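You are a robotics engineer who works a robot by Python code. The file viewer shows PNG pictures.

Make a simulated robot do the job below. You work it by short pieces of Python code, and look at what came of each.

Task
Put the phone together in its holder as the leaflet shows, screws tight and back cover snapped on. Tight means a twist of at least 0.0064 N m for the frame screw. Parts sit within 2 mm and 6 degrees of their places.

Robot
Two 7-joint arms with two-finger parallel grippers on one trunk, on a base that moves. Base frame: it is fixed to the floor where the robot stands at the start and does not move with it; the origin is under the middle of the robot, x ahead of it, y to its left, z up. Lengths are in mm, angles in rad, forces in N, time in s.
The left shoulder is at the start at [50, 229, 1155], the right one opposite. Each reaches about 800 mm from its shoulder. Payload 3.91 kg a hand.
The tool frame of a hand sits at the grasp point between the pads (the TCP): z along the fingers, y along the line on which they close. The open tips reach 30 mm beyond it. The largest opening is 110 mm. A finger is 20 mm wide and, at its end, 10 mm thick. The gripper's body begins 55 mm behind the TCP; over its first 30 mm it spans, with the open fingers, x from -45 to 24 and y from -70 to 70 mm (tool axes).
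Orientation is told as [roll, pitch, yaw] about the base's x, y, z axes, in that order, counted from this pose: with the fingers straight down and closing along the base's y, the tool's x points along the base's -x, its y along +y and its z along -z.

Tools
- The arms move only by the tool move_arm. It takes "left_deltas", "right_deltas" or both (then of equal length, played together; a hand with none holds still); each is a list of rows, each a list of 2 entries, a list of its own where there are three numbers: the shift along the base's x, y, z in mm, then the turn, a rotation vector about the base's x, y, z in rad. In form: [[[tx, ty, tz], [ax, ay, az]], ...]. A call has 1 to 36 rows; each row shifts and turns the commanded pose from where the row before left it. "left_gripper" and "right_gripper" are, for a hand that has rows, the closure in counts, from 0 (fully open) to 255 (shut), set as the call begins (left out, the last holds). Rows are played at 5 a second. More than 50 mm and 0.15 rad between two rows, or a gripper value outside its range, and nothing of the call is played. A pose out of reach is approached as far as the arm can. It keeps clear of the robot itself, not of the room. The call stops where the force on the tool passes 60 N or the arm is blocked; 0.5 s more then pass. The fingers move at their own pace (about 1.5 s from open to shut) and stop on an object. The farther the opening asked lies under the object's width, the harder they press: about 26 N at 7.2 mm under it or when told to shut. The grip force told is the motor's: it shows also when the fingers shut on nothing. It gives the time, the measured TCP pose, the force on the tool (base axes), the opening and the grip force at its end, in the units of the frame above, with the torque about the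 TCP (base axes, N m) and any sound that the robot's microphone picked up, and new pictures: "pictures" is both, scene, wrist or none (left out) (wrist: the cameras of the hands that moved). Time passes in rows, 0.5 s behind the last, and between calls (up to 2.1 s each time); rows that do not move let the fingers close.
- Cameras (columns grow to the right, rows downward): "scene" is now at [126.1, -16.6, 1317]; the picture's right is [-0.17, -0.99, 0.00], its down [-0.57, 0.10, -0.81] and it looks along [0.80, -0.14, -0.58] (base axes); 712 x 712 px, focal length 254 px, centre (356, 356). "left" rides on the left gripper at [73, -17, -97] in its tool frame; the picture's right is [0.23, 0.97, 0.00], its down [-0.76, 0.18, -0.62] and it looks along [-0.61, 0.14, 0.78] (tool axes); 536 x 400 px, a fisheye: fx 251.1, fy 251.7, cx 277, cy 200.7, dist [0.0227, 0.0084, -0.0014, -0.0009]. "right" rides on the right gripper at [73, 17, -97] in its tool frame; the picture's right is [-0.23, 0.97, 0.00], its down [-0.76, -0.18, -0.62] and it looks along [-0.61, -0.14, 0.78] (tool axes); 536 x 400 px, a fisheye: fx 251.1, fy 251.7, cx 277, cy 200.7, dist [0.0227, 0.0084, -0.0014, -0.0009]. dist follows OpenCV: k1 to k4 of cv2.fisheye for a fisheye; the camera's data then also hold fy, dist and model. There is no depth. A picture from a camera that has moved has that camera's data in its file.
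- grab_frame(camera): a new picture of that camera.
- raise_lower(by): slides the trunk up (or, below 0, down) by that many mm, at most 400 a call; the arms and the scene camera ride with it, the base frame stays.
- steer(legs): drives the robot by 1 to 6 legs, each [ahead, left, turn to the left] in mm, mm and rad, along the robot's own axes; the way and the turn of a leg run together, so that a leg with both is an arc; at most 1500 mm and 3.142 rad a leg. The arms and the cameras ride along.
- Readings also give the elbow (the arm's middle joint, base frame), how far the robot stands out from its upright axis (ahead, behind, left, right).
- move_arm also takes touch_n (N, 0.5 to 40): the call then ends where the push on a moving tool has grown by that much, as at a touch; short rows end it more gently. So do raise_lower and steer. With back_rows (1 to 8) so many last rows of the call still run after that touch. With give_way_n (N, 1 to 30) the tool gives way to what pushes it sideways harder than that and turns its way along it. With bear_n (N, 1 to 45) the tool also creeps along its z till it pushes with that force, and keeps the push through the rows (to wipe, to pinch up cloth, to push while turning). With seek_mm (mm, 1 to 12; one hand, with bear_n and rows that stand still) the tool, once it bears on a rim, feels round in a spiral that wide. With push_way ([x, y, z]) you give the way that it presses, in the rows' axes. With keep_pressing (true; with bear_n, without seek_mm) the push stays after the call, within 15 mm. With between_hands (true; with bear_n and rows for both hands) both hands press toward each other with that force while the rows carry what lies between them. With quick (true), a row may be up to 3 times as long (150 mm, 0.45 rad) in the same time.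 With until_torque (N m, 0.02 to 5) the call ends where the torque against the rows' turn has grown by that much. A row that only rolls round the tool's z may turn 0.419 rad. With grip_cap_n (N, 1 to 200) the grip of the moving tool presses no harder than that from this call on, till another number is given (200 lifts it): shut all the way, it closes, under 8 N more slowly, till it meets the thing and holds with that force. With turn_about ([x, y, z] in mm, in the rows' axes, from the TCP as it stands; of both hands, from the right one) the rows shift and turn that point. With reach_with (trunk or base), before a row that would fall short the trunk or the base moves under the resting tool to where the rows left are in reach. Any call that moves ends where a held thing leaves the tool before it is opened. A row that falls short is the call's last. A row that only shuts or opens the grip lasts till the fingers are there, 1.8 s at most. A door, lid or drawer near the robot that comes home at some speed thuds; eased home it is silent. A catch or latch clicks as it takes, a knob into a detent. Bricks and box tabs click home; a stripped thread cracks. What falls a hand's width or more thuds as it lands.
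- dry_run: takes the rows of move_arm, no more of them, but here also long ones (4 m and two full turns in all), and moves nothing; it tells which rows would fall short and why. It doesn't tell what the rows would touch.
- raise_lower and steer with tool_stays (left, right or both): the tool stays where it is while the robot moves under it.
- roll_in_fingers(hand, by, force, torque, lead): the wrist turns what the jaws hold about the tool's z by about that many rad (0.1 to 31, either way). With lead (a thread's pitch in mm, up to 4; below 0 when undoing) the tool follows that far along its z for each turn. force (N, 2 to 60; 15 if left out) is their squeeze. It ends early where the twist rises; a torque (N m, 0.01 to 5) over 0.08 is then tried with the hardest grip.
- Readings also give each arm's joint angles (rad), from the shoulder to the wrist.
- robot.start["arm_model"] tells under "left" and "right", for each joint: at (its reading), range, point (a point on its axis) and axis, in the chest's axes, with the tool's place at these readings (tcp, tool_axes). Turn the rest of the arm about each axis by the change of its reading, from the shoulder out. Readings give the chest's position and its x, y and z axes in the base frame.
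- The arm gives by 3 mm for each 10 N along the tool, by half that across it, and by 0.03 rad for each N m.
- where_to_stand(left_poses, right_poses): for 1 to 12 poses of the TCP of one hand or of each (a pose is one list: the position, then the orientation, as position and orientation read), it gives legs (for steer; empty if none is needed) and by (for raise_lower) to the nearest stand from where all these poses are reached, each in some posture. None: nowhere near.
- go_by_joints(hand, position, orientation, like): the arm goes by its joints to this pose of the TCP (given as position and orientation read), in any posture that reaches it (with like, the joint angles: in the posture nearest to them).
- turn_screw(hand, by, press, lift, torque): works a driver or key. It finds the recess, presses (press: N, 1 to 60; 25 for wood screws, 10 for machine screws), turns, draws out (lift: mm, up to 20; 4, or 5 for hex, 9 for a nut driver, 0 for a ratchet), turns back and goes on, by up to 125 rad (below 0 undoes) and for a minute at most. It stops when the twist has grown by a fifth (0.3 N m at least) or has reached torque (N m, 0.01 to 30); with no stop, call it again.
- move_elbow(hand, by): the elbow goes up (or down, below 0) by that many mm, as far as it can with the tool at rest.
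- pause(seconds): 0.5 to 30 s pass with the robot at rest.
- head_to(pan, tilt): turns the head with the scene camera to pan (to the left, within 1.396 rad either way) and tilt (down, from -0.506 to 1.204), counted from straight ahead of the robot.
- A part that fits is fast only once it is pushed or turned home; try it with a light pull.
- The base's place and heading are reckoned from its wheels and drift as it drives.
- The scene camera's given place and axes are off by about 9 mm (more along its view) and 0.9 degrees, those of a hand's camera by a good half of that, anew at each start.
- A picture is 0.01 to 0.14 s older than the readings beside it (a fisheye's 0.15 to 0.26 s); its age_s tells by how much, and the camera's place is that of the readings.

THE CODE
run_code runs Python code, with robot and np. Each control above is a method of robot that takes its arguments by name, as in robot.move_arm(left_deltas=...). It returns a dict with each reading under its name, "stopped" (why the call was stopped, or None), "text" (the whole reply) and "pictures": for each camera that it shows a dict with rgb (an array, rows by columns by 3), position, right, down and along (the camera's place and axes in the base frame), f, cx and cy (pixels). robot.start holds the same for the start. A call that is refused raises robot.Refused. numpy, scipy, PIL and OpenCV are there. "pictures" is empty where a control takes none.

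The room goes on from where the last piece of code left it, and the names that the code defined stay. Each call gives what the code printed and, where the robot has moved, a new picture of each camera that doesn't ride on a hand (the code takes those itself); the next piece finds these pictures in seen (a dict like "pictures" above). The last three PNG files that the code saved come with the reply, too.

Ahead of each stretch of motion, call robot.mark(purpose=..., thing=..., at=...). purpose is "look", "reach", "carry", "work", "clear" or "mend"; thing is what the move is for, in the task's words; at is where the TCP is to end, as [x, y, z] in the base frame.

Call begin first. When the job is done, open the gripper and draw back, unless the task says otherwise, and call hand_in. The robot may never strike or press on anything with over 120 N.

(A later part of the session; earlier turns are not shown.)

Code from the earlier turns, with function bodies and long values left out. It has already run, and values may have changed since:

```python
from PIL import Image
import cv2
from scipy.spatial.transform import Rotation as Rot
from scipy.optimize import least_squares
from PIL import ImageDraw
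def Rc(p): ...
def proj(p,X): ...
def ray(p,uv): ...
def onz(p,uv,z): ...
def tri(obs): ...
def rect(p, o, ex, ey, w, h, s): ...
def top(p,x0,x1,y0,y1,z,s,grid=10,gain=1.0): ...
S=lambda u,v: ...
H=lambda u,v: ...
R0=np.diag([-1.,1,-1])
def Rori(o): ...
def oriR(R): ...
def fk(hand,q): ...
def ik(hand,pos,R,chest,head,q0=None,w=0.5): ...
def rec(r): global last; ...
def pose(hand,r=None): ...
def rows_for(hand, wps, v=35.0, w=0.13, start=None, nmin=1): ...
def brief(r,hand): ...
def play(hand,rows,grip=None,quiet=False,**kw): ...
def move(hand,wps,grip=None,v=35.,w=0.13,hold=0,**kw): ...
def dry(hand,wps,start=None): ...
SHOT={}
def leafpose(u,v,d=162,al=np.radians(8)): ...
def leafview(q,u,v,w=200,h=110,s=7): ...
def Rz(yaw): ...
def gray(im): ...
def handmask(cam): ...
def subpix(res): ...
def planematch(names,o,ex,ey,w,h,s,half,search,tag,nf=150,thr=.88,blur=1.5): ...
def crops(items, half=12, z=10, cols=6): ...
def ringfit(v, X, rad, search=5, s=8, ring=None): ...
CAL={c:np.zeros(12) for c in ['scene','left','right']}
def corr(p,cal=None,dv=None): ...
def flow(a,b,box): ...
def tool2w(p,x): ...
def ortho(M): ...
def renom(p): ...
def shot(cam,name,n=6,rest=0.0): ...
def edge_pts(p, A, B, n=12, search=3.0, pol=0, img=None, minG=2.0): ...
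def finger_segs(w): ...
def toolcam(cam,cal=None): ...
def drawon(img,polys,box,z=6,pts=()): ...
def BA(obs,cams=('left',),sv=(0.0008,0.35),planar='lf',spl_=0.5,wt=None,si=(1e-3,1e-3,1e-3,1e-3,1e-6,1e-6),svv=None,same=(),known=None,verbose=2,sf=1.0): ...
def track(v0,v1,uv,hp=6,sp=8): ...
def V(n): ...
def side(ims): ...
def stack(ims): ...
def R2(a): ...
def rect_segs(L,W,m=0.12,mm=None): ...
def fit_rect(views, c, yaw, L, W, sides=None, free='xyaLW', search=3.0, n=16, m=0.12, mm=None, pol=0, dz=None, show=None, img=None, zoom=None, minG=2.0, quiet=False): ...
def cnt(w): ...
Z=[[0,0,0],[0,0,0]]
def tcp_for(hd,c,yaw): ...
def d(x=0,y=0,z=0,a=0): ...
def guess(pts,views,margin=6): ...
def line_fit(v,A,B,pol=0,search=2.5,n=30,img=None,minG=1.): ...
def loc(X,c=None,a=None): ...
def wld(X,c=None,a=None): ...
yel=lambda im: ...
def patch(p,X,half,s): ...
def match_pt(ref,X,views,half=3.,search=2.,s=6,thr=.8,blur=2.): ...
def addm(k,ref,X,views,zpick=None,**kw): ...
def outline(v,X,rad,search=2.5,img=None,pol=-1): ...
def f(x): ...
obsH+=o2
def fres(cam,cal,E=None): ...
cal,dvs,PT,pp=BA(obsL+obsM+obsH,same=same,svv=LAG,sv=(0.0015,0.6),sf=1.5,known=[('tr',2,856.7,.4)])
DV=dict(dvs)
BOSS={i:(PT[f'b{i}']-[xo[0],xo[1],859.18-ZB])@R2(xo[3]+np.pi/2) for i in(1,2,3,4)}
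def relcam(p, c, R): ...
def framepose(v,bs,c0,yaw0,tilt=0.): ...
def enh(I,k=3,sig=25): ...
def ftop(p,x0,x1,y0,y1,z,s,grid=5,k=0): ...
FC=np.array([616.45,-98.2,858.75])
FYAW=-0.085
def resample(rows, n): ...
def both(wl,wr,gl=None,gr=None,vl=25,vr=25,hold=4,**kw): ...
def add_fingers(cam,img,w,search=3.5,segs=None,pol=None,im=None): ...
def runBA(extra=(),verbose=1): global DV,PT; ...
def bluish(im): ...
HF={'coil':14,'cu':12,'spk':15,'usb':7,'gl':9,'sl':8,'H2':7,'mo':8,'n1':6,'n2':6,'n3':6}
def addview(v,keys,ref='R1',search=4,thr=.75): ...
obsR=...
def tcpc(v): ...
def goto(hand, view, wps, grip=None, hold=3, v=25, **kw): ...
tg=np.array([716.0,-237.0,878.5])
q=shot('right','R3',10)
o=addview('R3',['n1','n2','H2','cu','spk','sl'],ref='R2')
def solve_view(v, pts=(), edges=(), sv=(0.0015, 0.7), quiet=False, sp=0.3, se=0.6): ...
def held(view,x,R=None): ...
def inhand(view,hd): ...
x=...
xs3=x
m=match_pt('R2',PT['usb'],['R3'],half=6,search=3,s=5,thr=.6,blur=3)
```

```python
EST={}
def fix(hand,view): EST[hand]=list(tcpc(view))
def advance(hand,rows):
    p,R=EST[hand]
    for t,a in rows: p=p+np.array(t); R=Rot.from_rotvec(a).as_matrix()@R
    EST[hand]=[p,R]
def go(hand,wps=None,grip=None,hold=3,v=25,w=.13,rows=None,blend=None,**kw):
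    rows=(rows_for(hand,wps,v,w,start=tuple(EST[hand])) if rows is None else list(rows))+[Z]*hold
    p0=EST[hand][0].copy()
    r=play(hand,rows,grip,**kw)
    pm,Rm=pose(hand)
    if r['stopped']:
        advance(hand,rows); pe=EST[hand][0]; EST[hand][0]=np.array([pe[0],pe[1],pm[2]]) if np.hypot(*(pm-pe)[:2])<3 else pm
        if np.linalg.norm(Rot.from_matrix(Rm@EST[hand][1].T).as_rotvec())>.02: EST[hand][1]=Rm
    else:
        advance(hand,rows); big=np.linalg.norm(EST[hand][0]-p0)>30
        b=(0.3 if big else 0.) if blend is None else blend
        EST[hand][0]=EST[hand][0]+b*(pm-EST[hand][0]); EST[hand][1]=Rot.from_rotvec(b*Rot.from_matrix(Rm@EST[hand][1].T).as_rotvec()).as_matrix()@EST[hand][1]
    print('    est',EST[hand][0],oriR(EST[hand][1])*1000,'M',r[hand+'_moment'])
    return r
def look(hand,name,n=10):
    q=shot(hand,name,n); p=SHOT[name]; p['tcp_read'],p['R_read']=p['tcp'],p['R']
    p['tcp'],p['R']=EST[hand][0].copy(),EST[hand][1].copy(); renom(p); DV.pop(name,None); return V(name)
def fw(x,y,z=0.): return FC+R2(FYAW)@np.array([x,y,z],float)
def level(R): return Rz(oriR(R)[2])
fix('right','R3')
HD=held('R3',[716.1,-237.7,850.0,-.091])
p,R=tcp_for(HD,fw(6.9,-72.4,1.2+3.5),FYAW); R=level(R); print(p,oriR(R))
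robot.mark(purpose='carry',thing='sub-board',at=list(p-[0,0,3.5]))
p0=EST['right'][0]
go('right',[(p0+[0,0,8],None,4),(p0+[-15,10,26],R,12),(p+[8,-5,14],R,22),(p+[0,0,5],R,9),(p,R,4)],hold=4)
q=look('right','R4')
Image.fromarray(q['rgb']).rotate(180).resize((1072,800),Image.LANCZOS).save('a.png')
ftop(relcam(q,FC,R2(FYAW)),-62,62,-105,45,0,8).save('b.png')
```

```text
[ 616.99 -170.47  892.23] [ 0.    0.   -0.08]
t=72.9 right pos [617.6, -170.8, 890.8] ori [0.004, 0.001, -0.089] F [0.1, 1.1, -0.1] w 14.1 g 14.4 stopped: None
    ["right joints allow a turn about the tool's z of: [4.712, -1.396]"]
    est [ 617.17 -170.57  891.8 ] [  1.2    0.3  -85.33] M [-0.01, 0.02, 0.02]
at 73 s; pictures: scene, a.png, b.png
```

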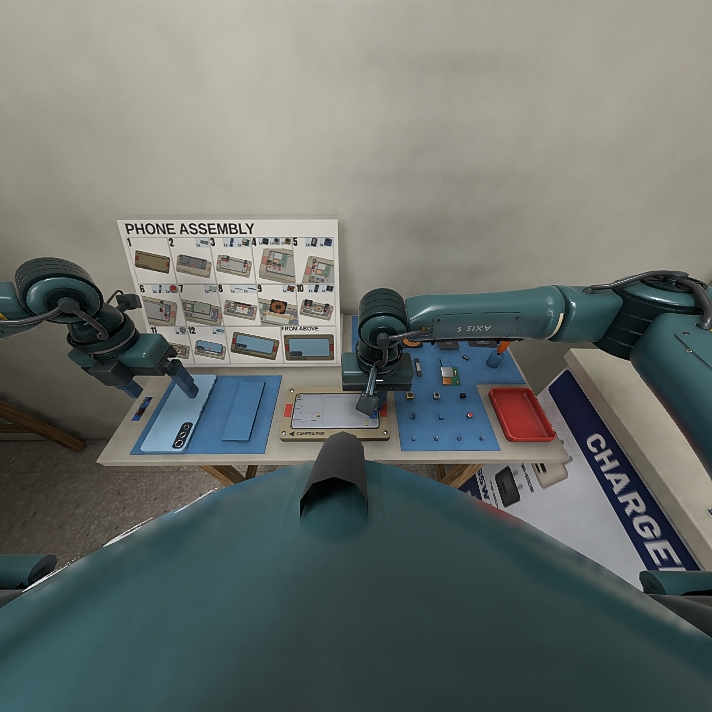

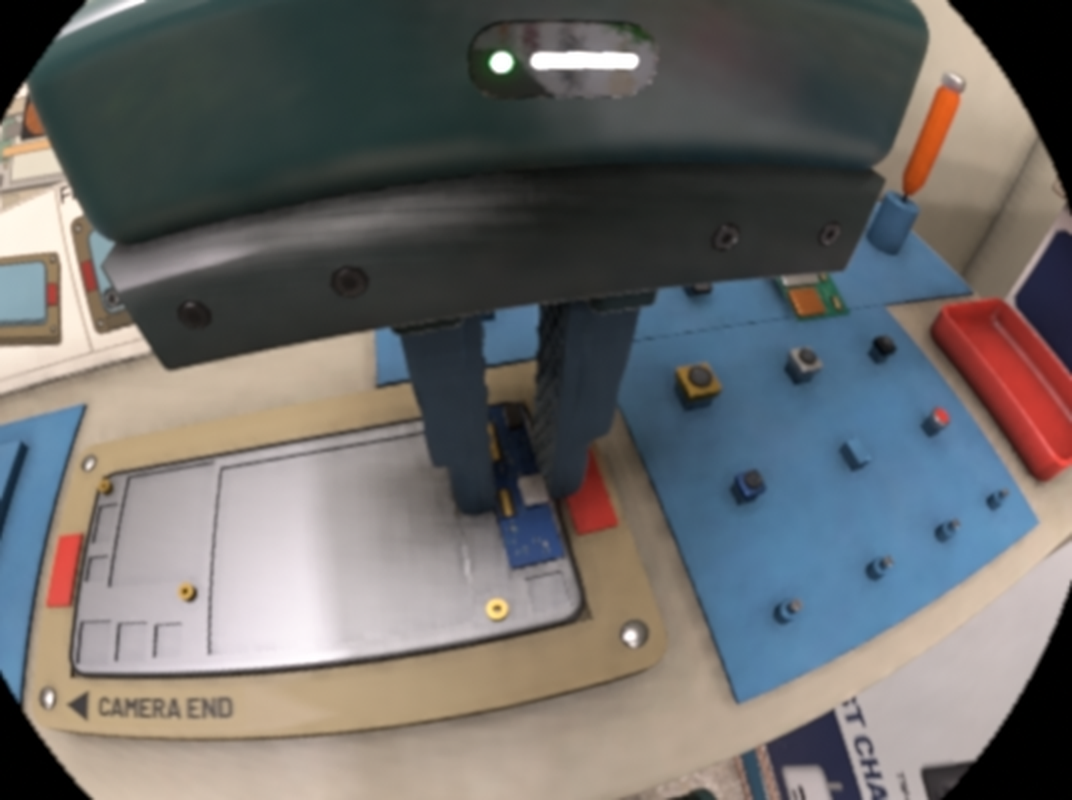

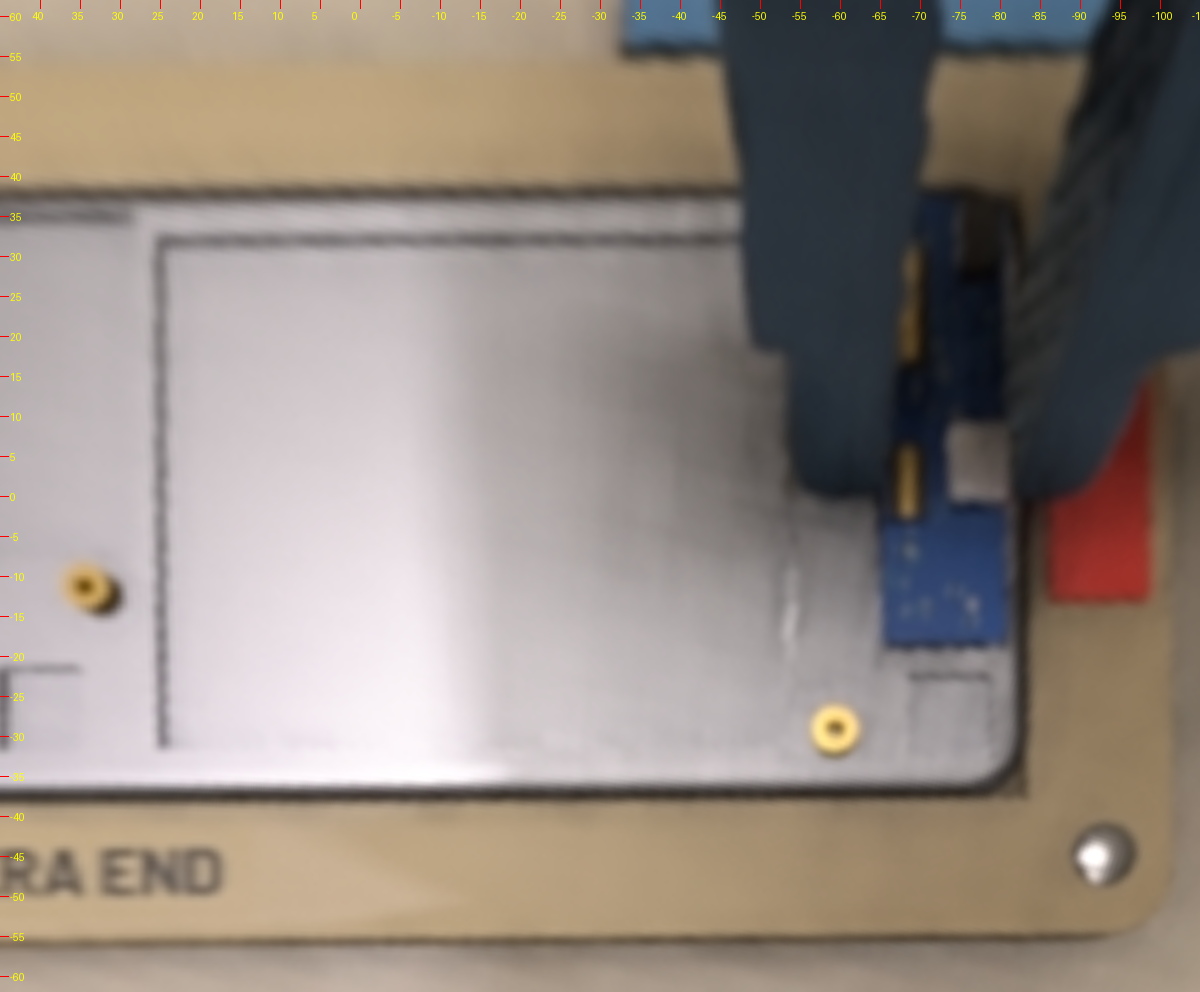

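```python
def discfit(v,X,ro=3.05,ri=1.15,search=2.5,s=8,img=yel,blur=.5):
    p=V(v) if isinstance(v,str) else v; h=ro+1.5
    A=img(patch(p,X,h+search,s)).astype(np.float32); n=int(h*s); yy,xx=np.mgrid[-n:n+1,-n:n+1]/s; rr_=np.hypot(xx,yy)
    T=cv2.GaussianBlur(((rr_<ro)&(rr_>=ri)).astype(np.float32),(0,0),blur*s)
    a,b,m=subpix(cv2.matchTemplate(A,T,cv2.TM_CCOEFF_NORMED)); c0=(A.shape[0]-T.shape[0])/2
    return proj(p,np.array(X)+[(c0-b)/s,(c0-a)/s,0]),m
def occl(v,extra=None,w=None):
    p=SHOT[v]; cam=p['cam']; w=p['read'][cam+'_gripper_width'] if w is None else w; tc=toolcam(cam)
    m=np.zeros((400,536),np.uint8); cv2.circle(m,(268,200),283,255,-1); m[:4]=0;m[:,:4]=0;m[:,-4:]=0
    body=[(0,400),(0,215),(110,222),(445,268),(536,280),(536,400)] if cam=='left' else [(0,400),(0,275),(95,258),(455,212),(536,205),(536,400)]
    cv2.fillPoly(m,[np.array(body,np.int32)],0)
    for sy in(-1,1):
        for (t0,z0,z1) in[(10,8,27.5),(17,-55,9)]:
            B=np.array([[x,sy*(w/2+y),z] for x in(-11,11) for y in(-.7,t0+.7) for z in(z0,z1+.7)])
            cv2.fillConvexPoly(m,cv2.convexHull(proj(tc,B).astype(np.int32)),0)
    if extra is not None: cv2.fillConvexPoly(m,cv2.convexHull(proj(tc,extra).astype(np.int32)),0)
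    return m
def visible(p,m,X,r):
    uv=proj(p,np.array(X)+np.array([[0,0,0],[r,0,0],[-r,0,0],[0,r,0],[0,-r,0],[.7*r,.7*r,0],[-.7*r,.7*r,0],[.7*r,-.7*r,0],[-.7*r,-.7*r,0]])).round().astype(int)
    if (uv<0).any() or (uv[:,0]>535).any() or (uv[:,1]>399).any(): return False
    return bool((m[uv[:,1],uv[:,0]]>0).all())
def boxpts(hd,L,W,h0=-1.,h1=3.):
    return np.array([hd[0]+hd[1]@[a*L/2,b*W/2,c] for a in(-1,1) for b in(-1,1) for c in(h0,h1)])
red=lambda im:(im[...,0].astype(float)-im[...,1])
HREF={'tr':('B7',6),'tx1':('B7',5),'tx2':('B7',4.5)}
def holder_obs(v,m,search=3):
    p=V(v); o=[]
    for k in['H1','H2','H3','H4']:
        if visible(p,m,PT[k],5):
            try: o.append((v,k,outline(v,PT[k],4.1,search+.5)))
            except Exception as e: pass
    for k,(ref,hf) in HREF.items():
        if visible(p,m,PT[k],hf):
            uv=[q[2] for q in obsH if q[0]==ref and q[1]==k][0]
            o+=[(v,k,q) for vv,q in match_pt(ref,onz(V(ref),uv,PT[k][2]),[v],half=hf,search=search,thr=.6,blur=4) if vv==v]
    return o
def boss_obs(v,m,which=(1,2,3,4),search=2.5):
    p=V(v); o=[]
    for i in which:
        X=fw(*BOSS[i])
        if visible(p,m,X,3.5):
            uv,sc_=discfit(v,X,search=search)
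            if sc_>.55: o.append((v,f'F{i}',uv))
    return o
m=occl('R4',boxpts(HD,54,15)); o=holder_obs('R4',m)+boss_obs('R4',m)
crops(o,half=9,z=8,cols=10).save('a.png')
solve_view('R4',[(PT[k],uv) for v,k,uv in o if k[0]!='F'],sp=.4); print([k for v,k,uv in o])
for v,k,uv in o:
    if k[0]=='F': print(k,loc(onz(V('R4'),uv,FC[2]+3),FC,FYAW)-BOSS[int(k[1])])
ftop(relcam(V('R4'),FC,R2(FYAW)),-45,45,-90,90,0,7.8).save('b.png')
```

```text
R4 dv [ 0.07 -0.34  1.86] [ 0.26 -0.39 -0.34] pt res [0.37 0.38 0.2  0.17 0.26] edge rms 0.00 tcp [ 616.74 -170.2   891.82]
['H1', 'H3', 'tr', 'tx1', 'tx2', 'F2', 'F3', 'F4']
F2 [ 0.74 -0.83  0.01]
F3 [ 0.21 -0.45 -0.  ]
F4 [0.39 0.51 0.  ]
at 73 s; pictures: a.png, b.png
```

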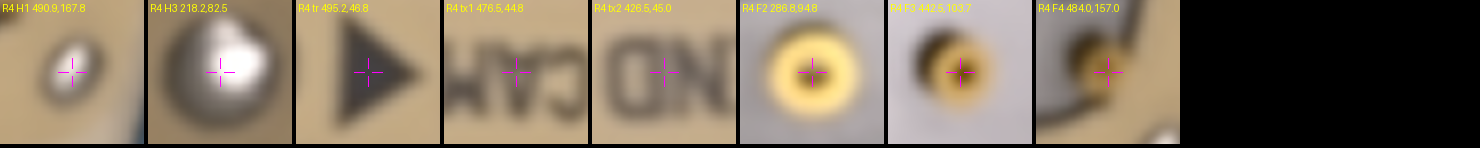

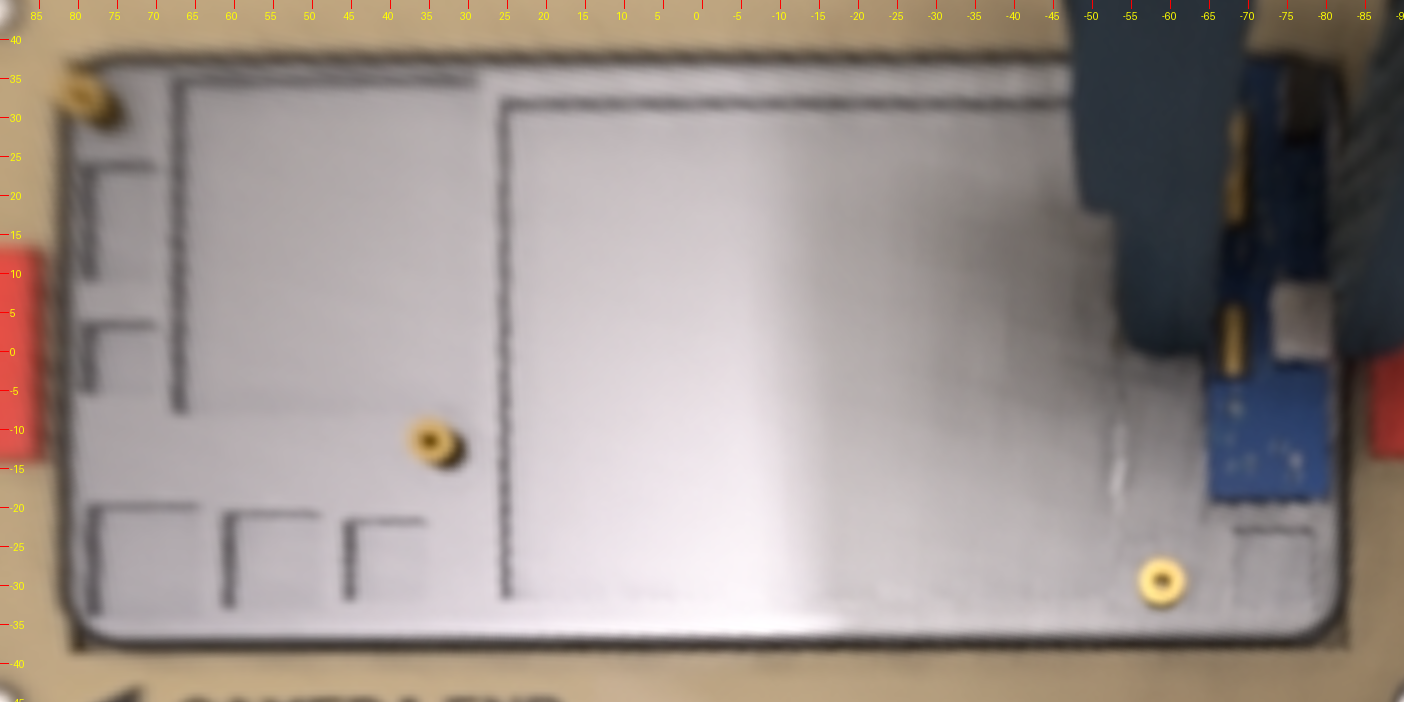

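```python
FC=fw(.33,-.78); FYAW=-0.0825
fix('right','R4')
c,a=inhand('R4',HD); print('pred',loc(c,FC,FYAW),a-FYAW)
x=fit_rect(['R4'],c,a,53.9,14.6,img=bluish,pol=1,search=2,free='xyaW',sides=['-x','-y','+y'],minG=1,show='a.png',m=.05)
print(loc(x[:3],FC,FYAW),x[3]-FYAW)
print([np.round(track('R3','R4',uv,hp=5,sp=4)-uv,2) for uv in [proj(V('R3'),PT['usb']),proj(V('R3'),PT['sw']),proj(V('R3'),[730,-234,852.5])]])
I=ftop(relcam(V('R4'),FC,R2(FYAW)),-42,42,-90,-50,c[2]-FC[2],11); dd=ImageDraw.Draw(I)
I.save('b.png')
```

```text
pred [  6.18 -71.24   4.29] -0.00574852914054208
rect c [ 616.93 -170.36  863.04] yaw -0.0754 L 53.90 W 15.18 med res 0.09 [('R4', '-x', 16), ('R4', '-y', 11), ('R4', '+y', 6)]
[  6.1  -71.09   4.29] 0.007089590064013204
[array([-0.06,  0.37]), array([0.03, 0.05]), array([-0.07,  0.56])]
at 73 s; pictures: a.png, b.png
```

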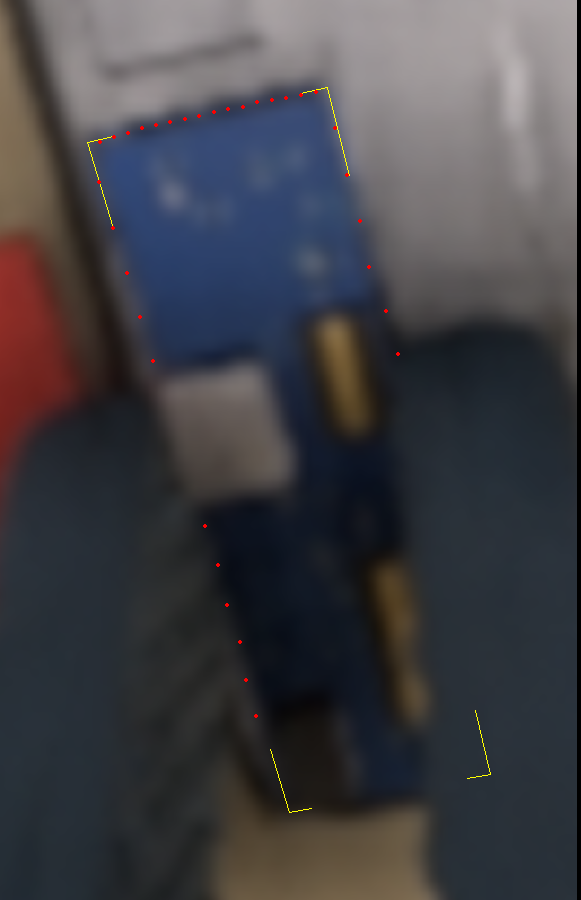

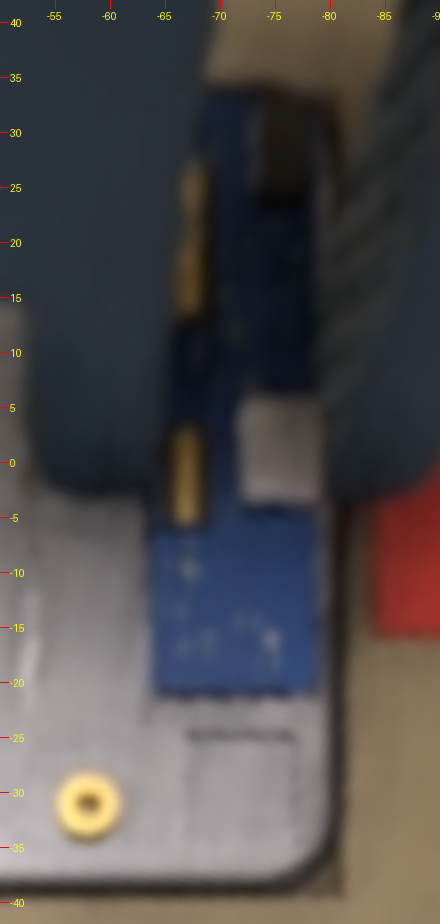

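```python
def dl(x=0,y=0,z=0,a=0):
    t=R2(FYAW)@np.array([x,y,z],float); return [list(map(float,t)),[0,0,float(a)]]
r=go('right',rows=[dl(.75,-1.2,-.8,.002),Z]+[dl(z=-.6)]*9,hold=0,touch_n=2.5)
r=rec(robot.pause(seconds=0.5)); brief(r,'right'); EST['right'][0][2]=r['right_position'][2]
q=look('right','R5')
def flocate(v,extra=None,which=(1,2,3,4),show=None,sv=(0.0015,0.7),search=2.5,quiet=False):
    m=occl(v,extra); o=holder_obs(v,m,search+.5)+boss_obs(v,m,which,search)
    pts=[(PT[k],uv,.5) if k[0]!='F' else (fw(*BOSS[int(k[1])]),uv,.3+.004*np.linalg.norm((fw(*BOSS[int(k[1])])-V(v)['position'])[:2])) for _,k,uv in o]
    if not quiet: print([k for _,k,uv in o])
    solve_view(v,pts,sv=sv,quiet=quiet)
    if show: crops(o,half=9,z=8,cols=10).save(show)
    return o
o=flocate('R5',boxpts(HD,54,15)); fix('right','R5')
c,a=inhand('R5',HD); print('pred',loc(c,FC,FYAW),a-FYAW,'tip',EST['right'][0][2]-30-FC[2])
x=fit_rect(['R5'],c,a,53.9,15.1,img=bluish,pol=1,search=2,free='xy',sides=['-x','-y','+y'],minG=1,m=.05)
print(loc(x[:3],FC,FYAW),x[3]-FYAW)
ftop(relcam(V('R5'),FC,R2(FYAW)),-42,42,-90,-50,c[2]-FC[2],11).save('b.png')
```

```text
t=75.0 right pos [618.4, -171.8, 887.5] ori [0.004, 0.001, -0.089] F [0.9, -0.5, 0.8] w 14.1 g 13.7 stopped: stopped in row 8 (right hand): the force on the tool changed by as much as was asked; the commanded pose now lies on the row's line, as far along as the tool got
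    ["right joints allow a turn about the tool's z of: [4.712, -1.396]", "stopped in row 8 (right hand): the force on the tool changed by as much as was asked; the commanded pose now lies on the row's line, as far along as the tool got"]
    est [ 617.39 -171.45  887.5 ] [  2.09   0.16 -84.99] M [0.0, -0.01, 0.01]
t=75.5 right pos [618.4, -171.8, 887.5] ori [0.004, 0.001, -0.089] F [-0.3, -0.4, 1.8] w 14.1 g 13.5 stopped: None
['H1', 'H3', 'tx1', 'tx2', 'F2', 'F3', 'F4']
R5 dv [-0.21 -0.14  2.32] [ 0.11  0.92 -0.86] pt res [0.55 0.16 0.26 0.35 0.24 0.4  0.95] edge rms 0.00 tcp [ 617.62 -171.43  888.77]
pred [  7.16 -72.36   1.23] -0.005657051468108271 tip 0.01524222444879797
rect c [ 617.74 -171.83  859.98] yaw -0.0882 L 53.90 W 15.10 med res 0.10 [('R5', '-x', 16), ('R5', '-y', 13), ('R5', '+y', 5)]
[  7.02 -72.49   1.23] -0.005657051468108271
at 76 s; pictures: scene, b.png
```

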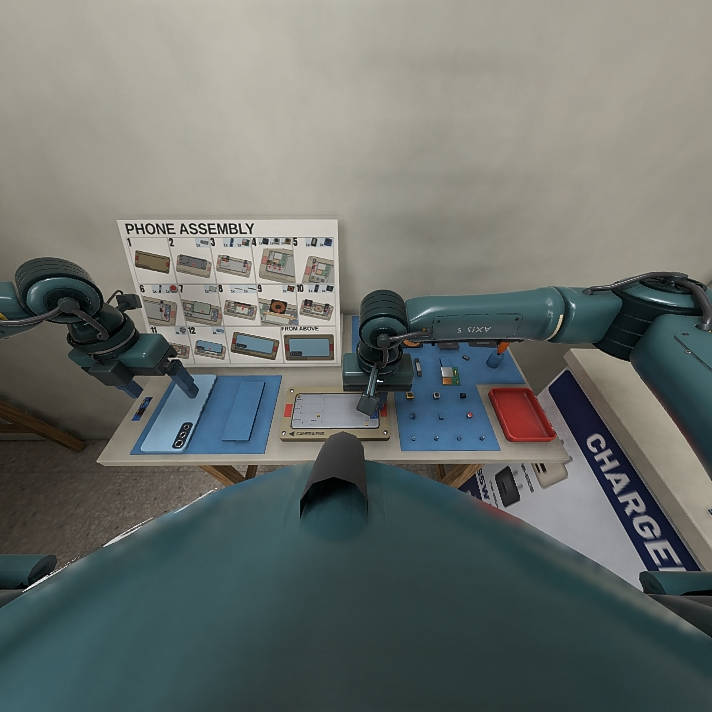

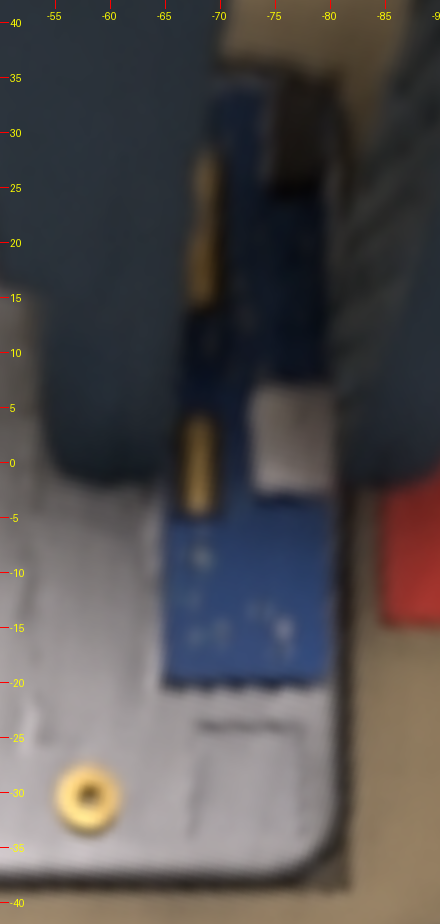

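```python
robot.mark(purpose='clear',thing='sub-board',at=list(EST['right'][0]+[0,0,8]))
EST['right'][0][2]-=0.4
r=go('right',rows=[dl(z=.5),Z,Z,dl(z=2),dl(z=3),dl(z=2.5)],grip=cnt(20),hold=4)
q=look('right','R6')
o=flocate('R6'); fix('right','R6')
side([ftop(relcam(V(n),FC,R2(FYAW)),-42,42,-90,-50,0.6,11) for n in('R5','R6')]).save('b.png')
for k,hf in[('sw',3.5),('usb',6)]:
    X=inhand('R5',held('R3',[*(PT[k]+[0,-.5,0]),0]))[0]
    m=match_pt('R5',X,['R6'],half=hf,search=3,s=5,thr=.5,blur=3); print(k,loc(X,FC,FYAW),[loc(onz(V('R6'),m[1][1],X[2]+dz),FC,FYAW)-loc(X,FC,FYAW) for dz in(0,-.6)])
```

```text
t=77.9 right pos [617.6, -174.1, 895.7] ori [0.004, 0.001, -0.089] F [-0.5, 0.5, -0.1] w 20.3 g 0.1 stopped: None
    ["right joints allow a turn about the tool's z of: [4.712, -1.396]"]
    est [ 617.62 -171.43  896.37] [  3.34  -0.34 -86.9 ] M [-0.01, 0.0, -0.01]
['H1', 'H3', 'tr', 'tx1', 'tx2', 'F2', 'F3', 'F4']
R6 dv [-0.29 -0.81  0.77] [-0.77  0.25  0.18] pt res [0.39 0.08 0.15 0.14 0.22 0.17 0.38 0.85] edge rms 0.00 tcp [ 617.67 -172.36  896.4 ]
sw [-15.84 -75.22   1.68] [array([-0.3 ,  0.76,  0.  ]), array([-0.09,  0.69, -0.6 ])]
usb [  0.03 -76.03   4.94] [array([-1.68,  0.3 ,  0.  ]), array([-1.39,  0.22, -0.6 ])]
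at 78 s; pictures: scene, b.png
```

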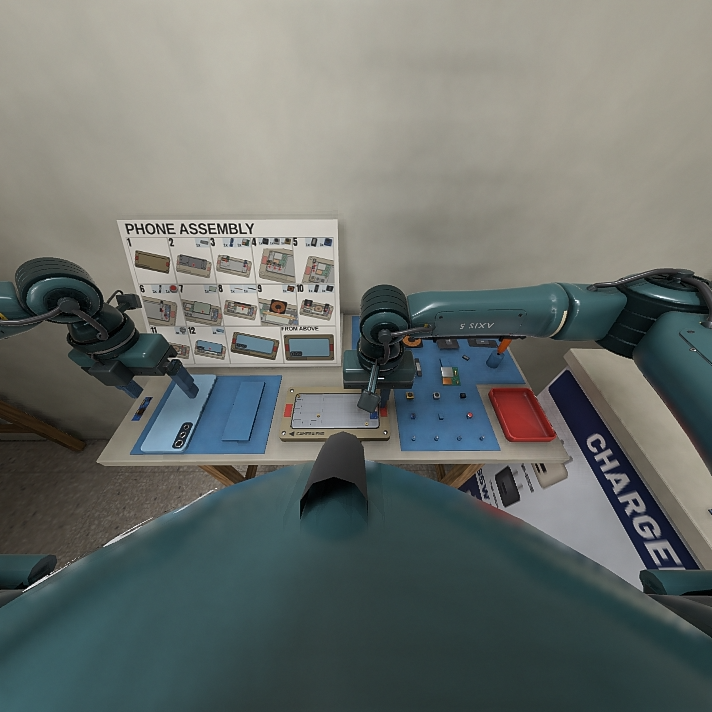

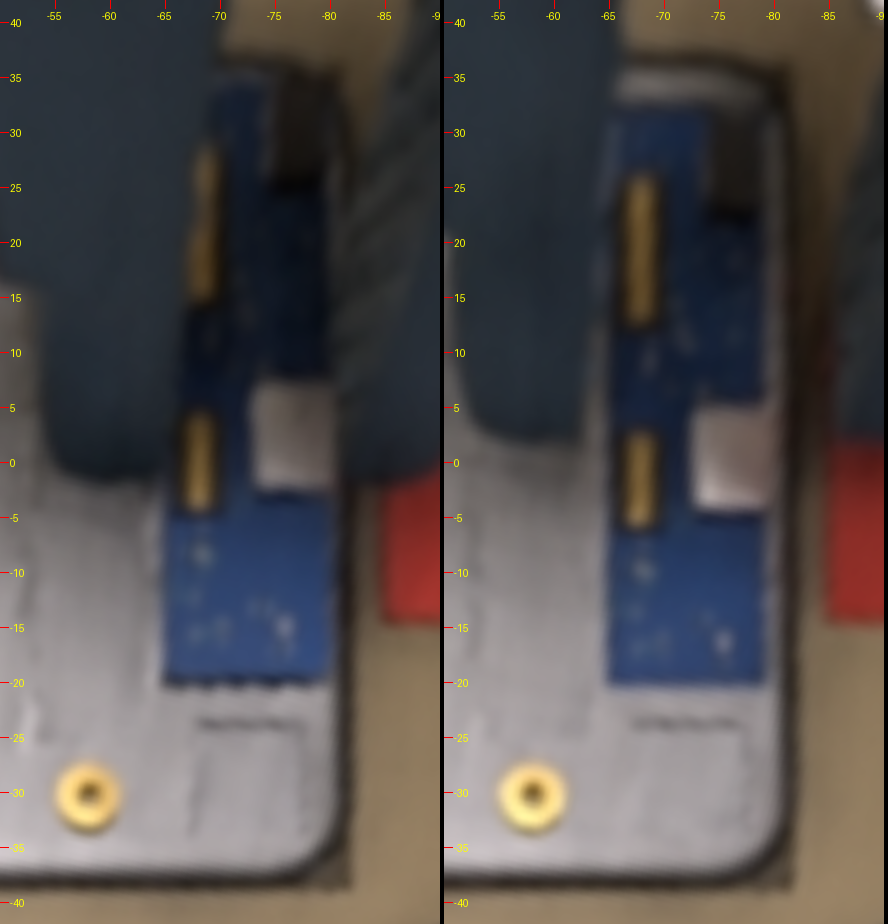

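```python
robot.mark(purpose='work',thing='sub-board',at=list(fw(6.9,-72.4,33.5)))
r=go('right',rows=[Z]+[dl(z=-.8)]*10,grip=cnt(4),hold=0,touch_n=8)
r=rec(robot.pause(seconds=0.5)); brief(r,'right')
q=look('right','R7'); o=flocate('R7',sv=(.0015,1.5)); fix('right','R7'); print('tip',EST['right'][0][2]-30-FC[2])
side([ftop(relcam(V(n),FC,R2(FYAW)),-42,42,-90,-50,0.,11) for n in('R6','R7')]).save('b.png')
```

```text
t=80.6 right pos [618.4, -171.8, 891.5] ori [0.004, 0.0, -0.089] F [-1.0, -0.6, 8.2] w 4.7 g 0.4 stopped: None
    ["right joints allow a turn about the tool's z of: [4.712, -1.396]", 'heard: snap']
    est [ 617.67 -172.36  888.4 ] [  3.13  -0.58 -88.01] M [-0.05, 0.06, 0.01]
t=81.1 right pos [618.4, -171.7, 891.4] ori [0.002, 0.001, -0.089] F [0.8, -1.4, 6.6] w 4.4 g 0.0 stopped: None
['H1', 'H3', 'tx1', 'tx2', 'F2', 'F3', 'F4']
R7 dv [-0.09  0.19  0.29] [ 0.47  1.29 -1.75] pt res [0.33 0.13 0.06 0.29 0.1  0.31 0.8 ] edge rms 0.00 tcp [ 617.75 -171.88  890.58]
tip 1.8304800375246941
at 81 s; pictures: scene, b.png
```

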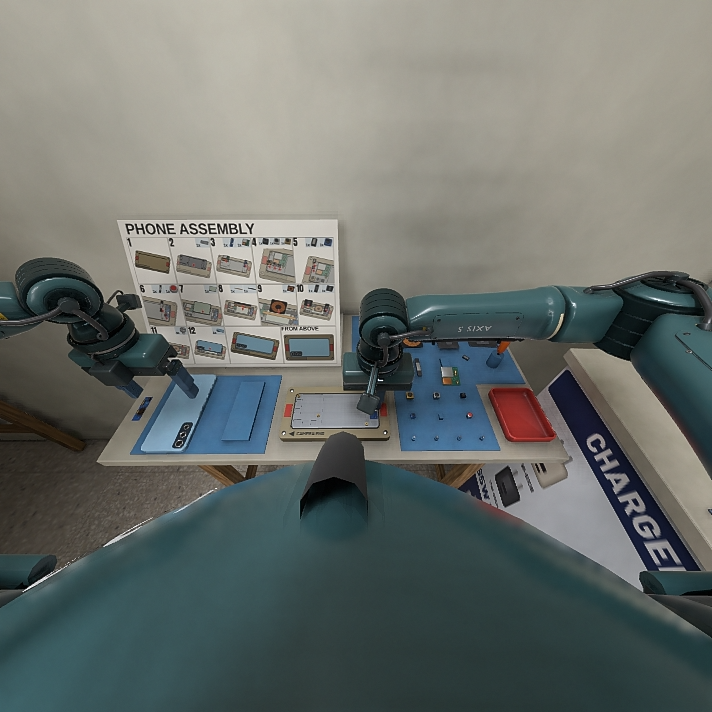

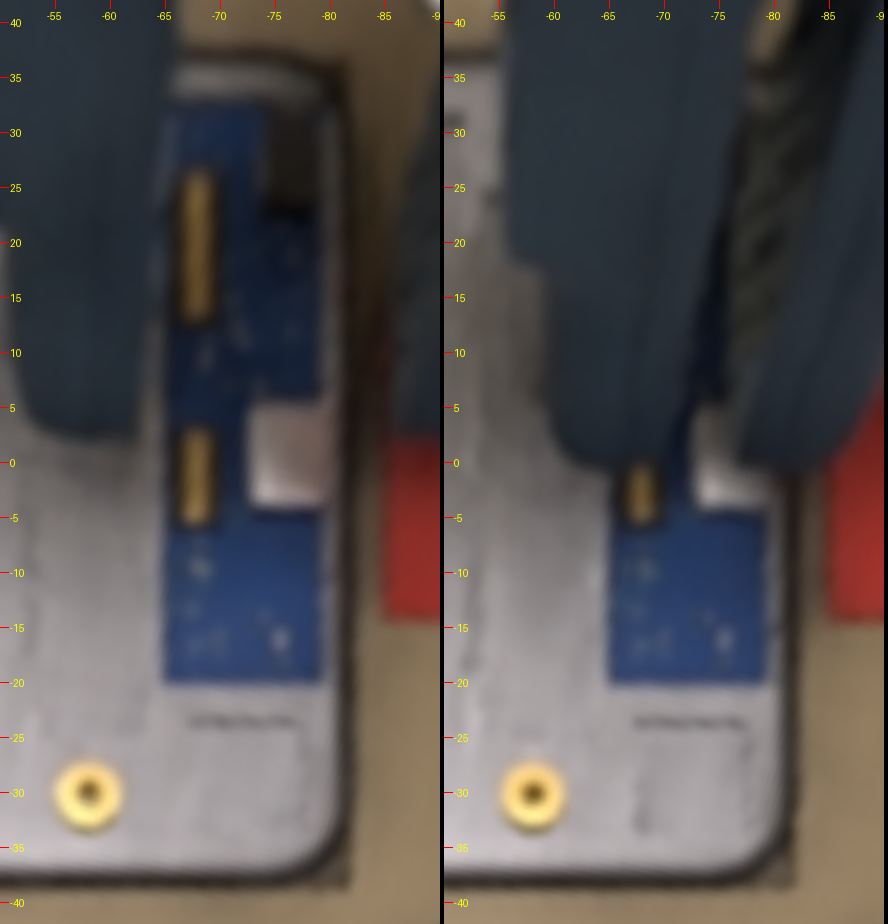

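```python
r=play('right',[dl(z=-.9)]*3+[Z]*2)
# commanded pose lies under the contact by the rows played since the fix at R6
EST['right'][0]=np.array([617.67,-172.36,888.4-2.7])
```

```text
t=82.2 right pos [618.2, -172.0, 889.5] ori [-0.001, 0.0, -0.088] F [-0.5, -2.9, 11.7] w 5.1 g 1.6 stopped: None
    ["right joints allow a turn about the tool's z of: [4.712, -1.396]"]
at 82 s; pictures: scene
```

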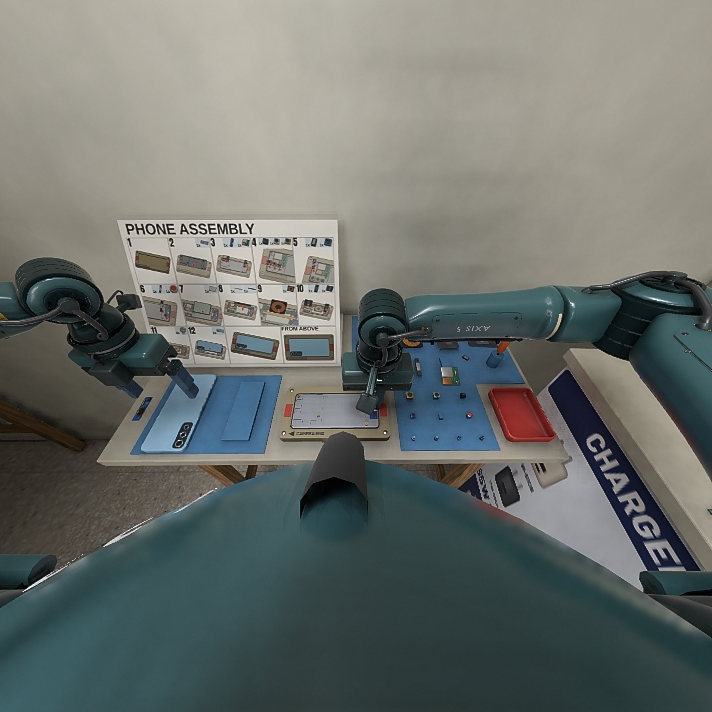

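```python
obsR+=[q for q in addview('R3',['n1','n2','H2','cu','spk','sl'],ref='R2')]
def fit_plate(views,c,rv,L,W,sides=None,free='xyzabc',search=3.,n=14,m=.1,pol=1,img=None,show=None,minG=1.,dz=None):
    # rectangle with full 3-D pose: R = R2(c)*Ry(b)*Rx(a)
    names='xyzabcLW'; x=np.array([*c,*rv,L,W],float); fi=[names.index(k) for k in free]; vs={v:V(v) for v in views}
    RR=lambda x:Rot.from_euler('xyz',x[3:6]).as_matrix()
    def seg(x,k,v):
        A,B=rect_segs(x[6],x[7],m)[k]; o=np.array([0,0,(dz or {}).get((v,k),0)]); return x[:3]+RR(x)@(np.array(A)+o),x[:3]+RR(x)@(np.array(B)+o)
    for it in range(4):
        E=[]
        for v in vs:
            for k in ((sides or {}).get(v) or ['+x','+y','-x','-y']):
                A,B=seg(x,k,v); e=edge_pts(vs[v],A,B,n=n,search=search if it<2 else 1.5,pol=pol,img=None if img is None else img(vs[v]['rgb']),minG=minG)
                if e: E.append((v,k,np.array([a[0] for a in e]),np.array([a[1] for a in e]),np.array([a[2] for a in e])))
        x00=x.copy()
        def f(y):
            xx=x.copy(); xx[fi]=y; out=[]
            for v,k,t,uv,nr in E:
                A,B=seg(xx,k,v); out.append(((proj(vs[v],A+t[:,None]*(B-A))-uv)*nr).sum(1))
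            return np.concatenate(out+[(y-x00[fi])*.01])
        rr=least_squares(f,x[fi],loss='soft_l1',f_scale=.3); x[fi]=rr.x
    cs=x[:3]+(np.array([[1,1,0],[-1,1,0],[-1,-1,0],[1,-1,0],[1,1,0]])*[x[6]/2,x[7]/2,0])@RR(x).T
    print('plate',x[:3],'rpy',np.round(x[3:6],4),x[6:],'med %.2f'%np.median(np.abs(rr.fun)),'corner z',cs[:4,2])
    if show:
        ims=[]
        for v in vs:
            uv=proj(vs[v],np.concatenate([np.linspace(cs[i],cs[i+1],10) for i in range(4)])); b0=uv.min(0)-8;b1=uv.max(0)+8; z=min(14,1400/len(vs)/(b1-b0)[0],900/(b1-b0)[1])
            ims.append(drawon(vs[v]['rgb'],[uv[i:i+2] for i in (0,8,10,18,20,28,30,38)],(*b0,*b1),z,[q for e in E if e[0]==v for q in e[3]]))
        side(ims).save(show)
    return x
notblue=lambda im:(im[...,1].astype(float)-im[...,2])
xm=fit_plate(['R1','R2','R3','P1r'],[682,-352.5,847],[0,-.2,-.1],42.5,38.6,img=notblue,sides={'R1':['-x','-y','+x'],'R2':['-x','-y','+x'],'R3':['-x','-y','+x'],'P1r':['-x','-y','+y','+x']},show='a.png',free='xyzabc')
side([top(V(n),650,750,-385,-320,848,5.4,grid=10,gain=1.3) for n in('R1','R2','R3','P1r')]).save('b.png')
```

```text
plate [ 682.64 -350.96  849.15] rpy [-0.01 -0.26 -0.1 ] [42.5 38.6] med 0.20 corner z [854.53 843.49 843.77 854.82]
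at 82 s; pictures: a.png, b.png
```

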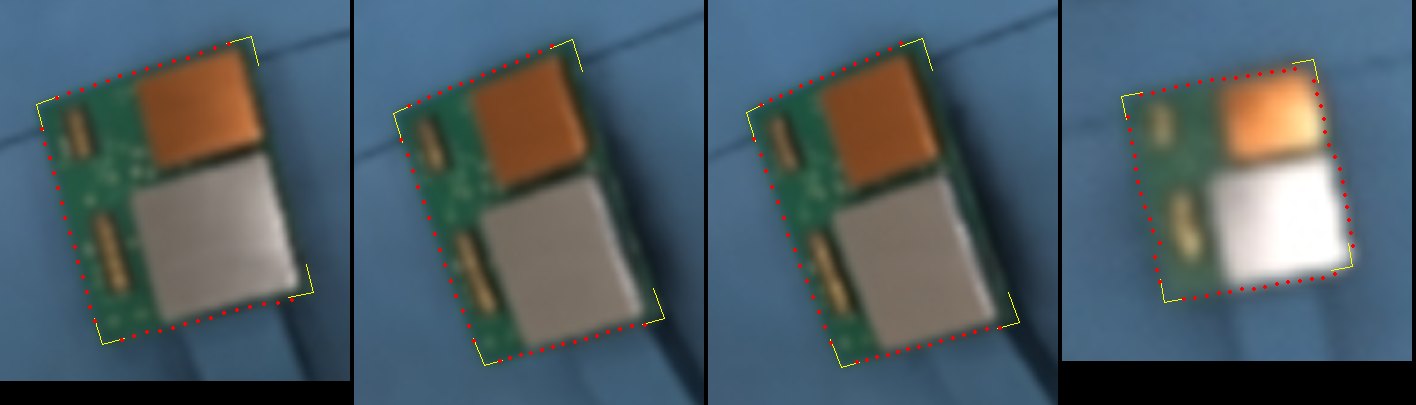

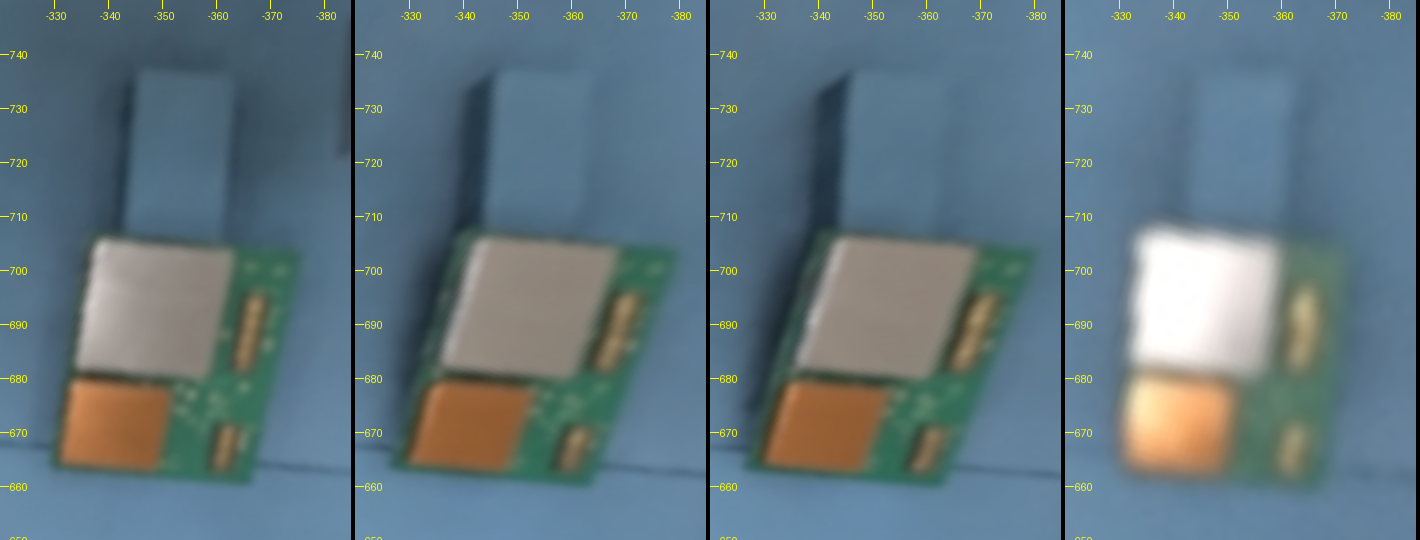

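```python
RB=Rot.from_euler('xyz',[0,-.26,-.098]).as_matrix(); nb=RB[:,2]; Rg=RB@R0
cb=np.array([682.6,-351.0,849.15])
tg=cb+nb*(30-1.5)
print(tg,oriR(Rg))
robot.mark(purpose='reach',thing='main board',at=list(tg))
p0=EST['right'][0]
go('right',[(p0+[0,0,14],None,7),(p0+[8,-25,30],None,15),(tg+nb*28+[0,20,0],Rg,25),(tg+nb*12,Rg,9)],grip=cnt(52),hold=4)
q=look('right','R8')
o=addview('R8',['n2','n3','spk','sl','usb','H2','coil'],ref='R1',thr=.7); o=[a for a in o if a[1]!='usb']; print([k[1] for k in o])
solve_view('R8',[(PT[k],uv) for v,k,uv in o]); fix('right','R8')
xm=fit_plate(['R1','R2','R3','R8'],cb,[0,-.26,-.1],42.5,38.6,img=notblue,sides={'R1':['-x','-y'],'R2':['-x','-y'],'R3':['-x','-y'],'R8':['-x','-y','+y','+x']},show='a.png',free='xyzabc')
Image.fromarray(q['rgb']).rotate(180).resize((1072,800),Image.LANCZOS).save('b.png')
```

```text
[ 675.31 -350.28  876.69] [ 0.   -0.26 -0.1 ]
t=85.9 right pos [674.8, -348.3, 887.2] ori [-0.002, -0.263, -0.091] F [0.2, 0.2, 0.1] w 52.3 g 0.0 stopped: None
    ["right joints allow a turn about the tool's z of: [5.585, -1.047]"]
    est [ 673.01 -349.48  887.96] [  -0.6 -260.9  -95.9] M [-0.02, 0.03, -0.02]
['n2', 'n3', 'spk', 'sl', 'H2']
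R8 dv [-0.35  4.31 -1.14] [ 1.14 -0.45  1.13] pt res [2.05 1.59 0.3  0.42 0.53] edge rms 0.00 tcp [ 674.17 -348.05  887.06]
plate [ 682.41 -350.84  849.85] rpy [ 0.02 -0.29 -0.09] [42.5 38.6] med 0.12 corner z [856.27 844.25 843.43 855.45]
at 86 s; pictures: scene, a.png, b.png
```

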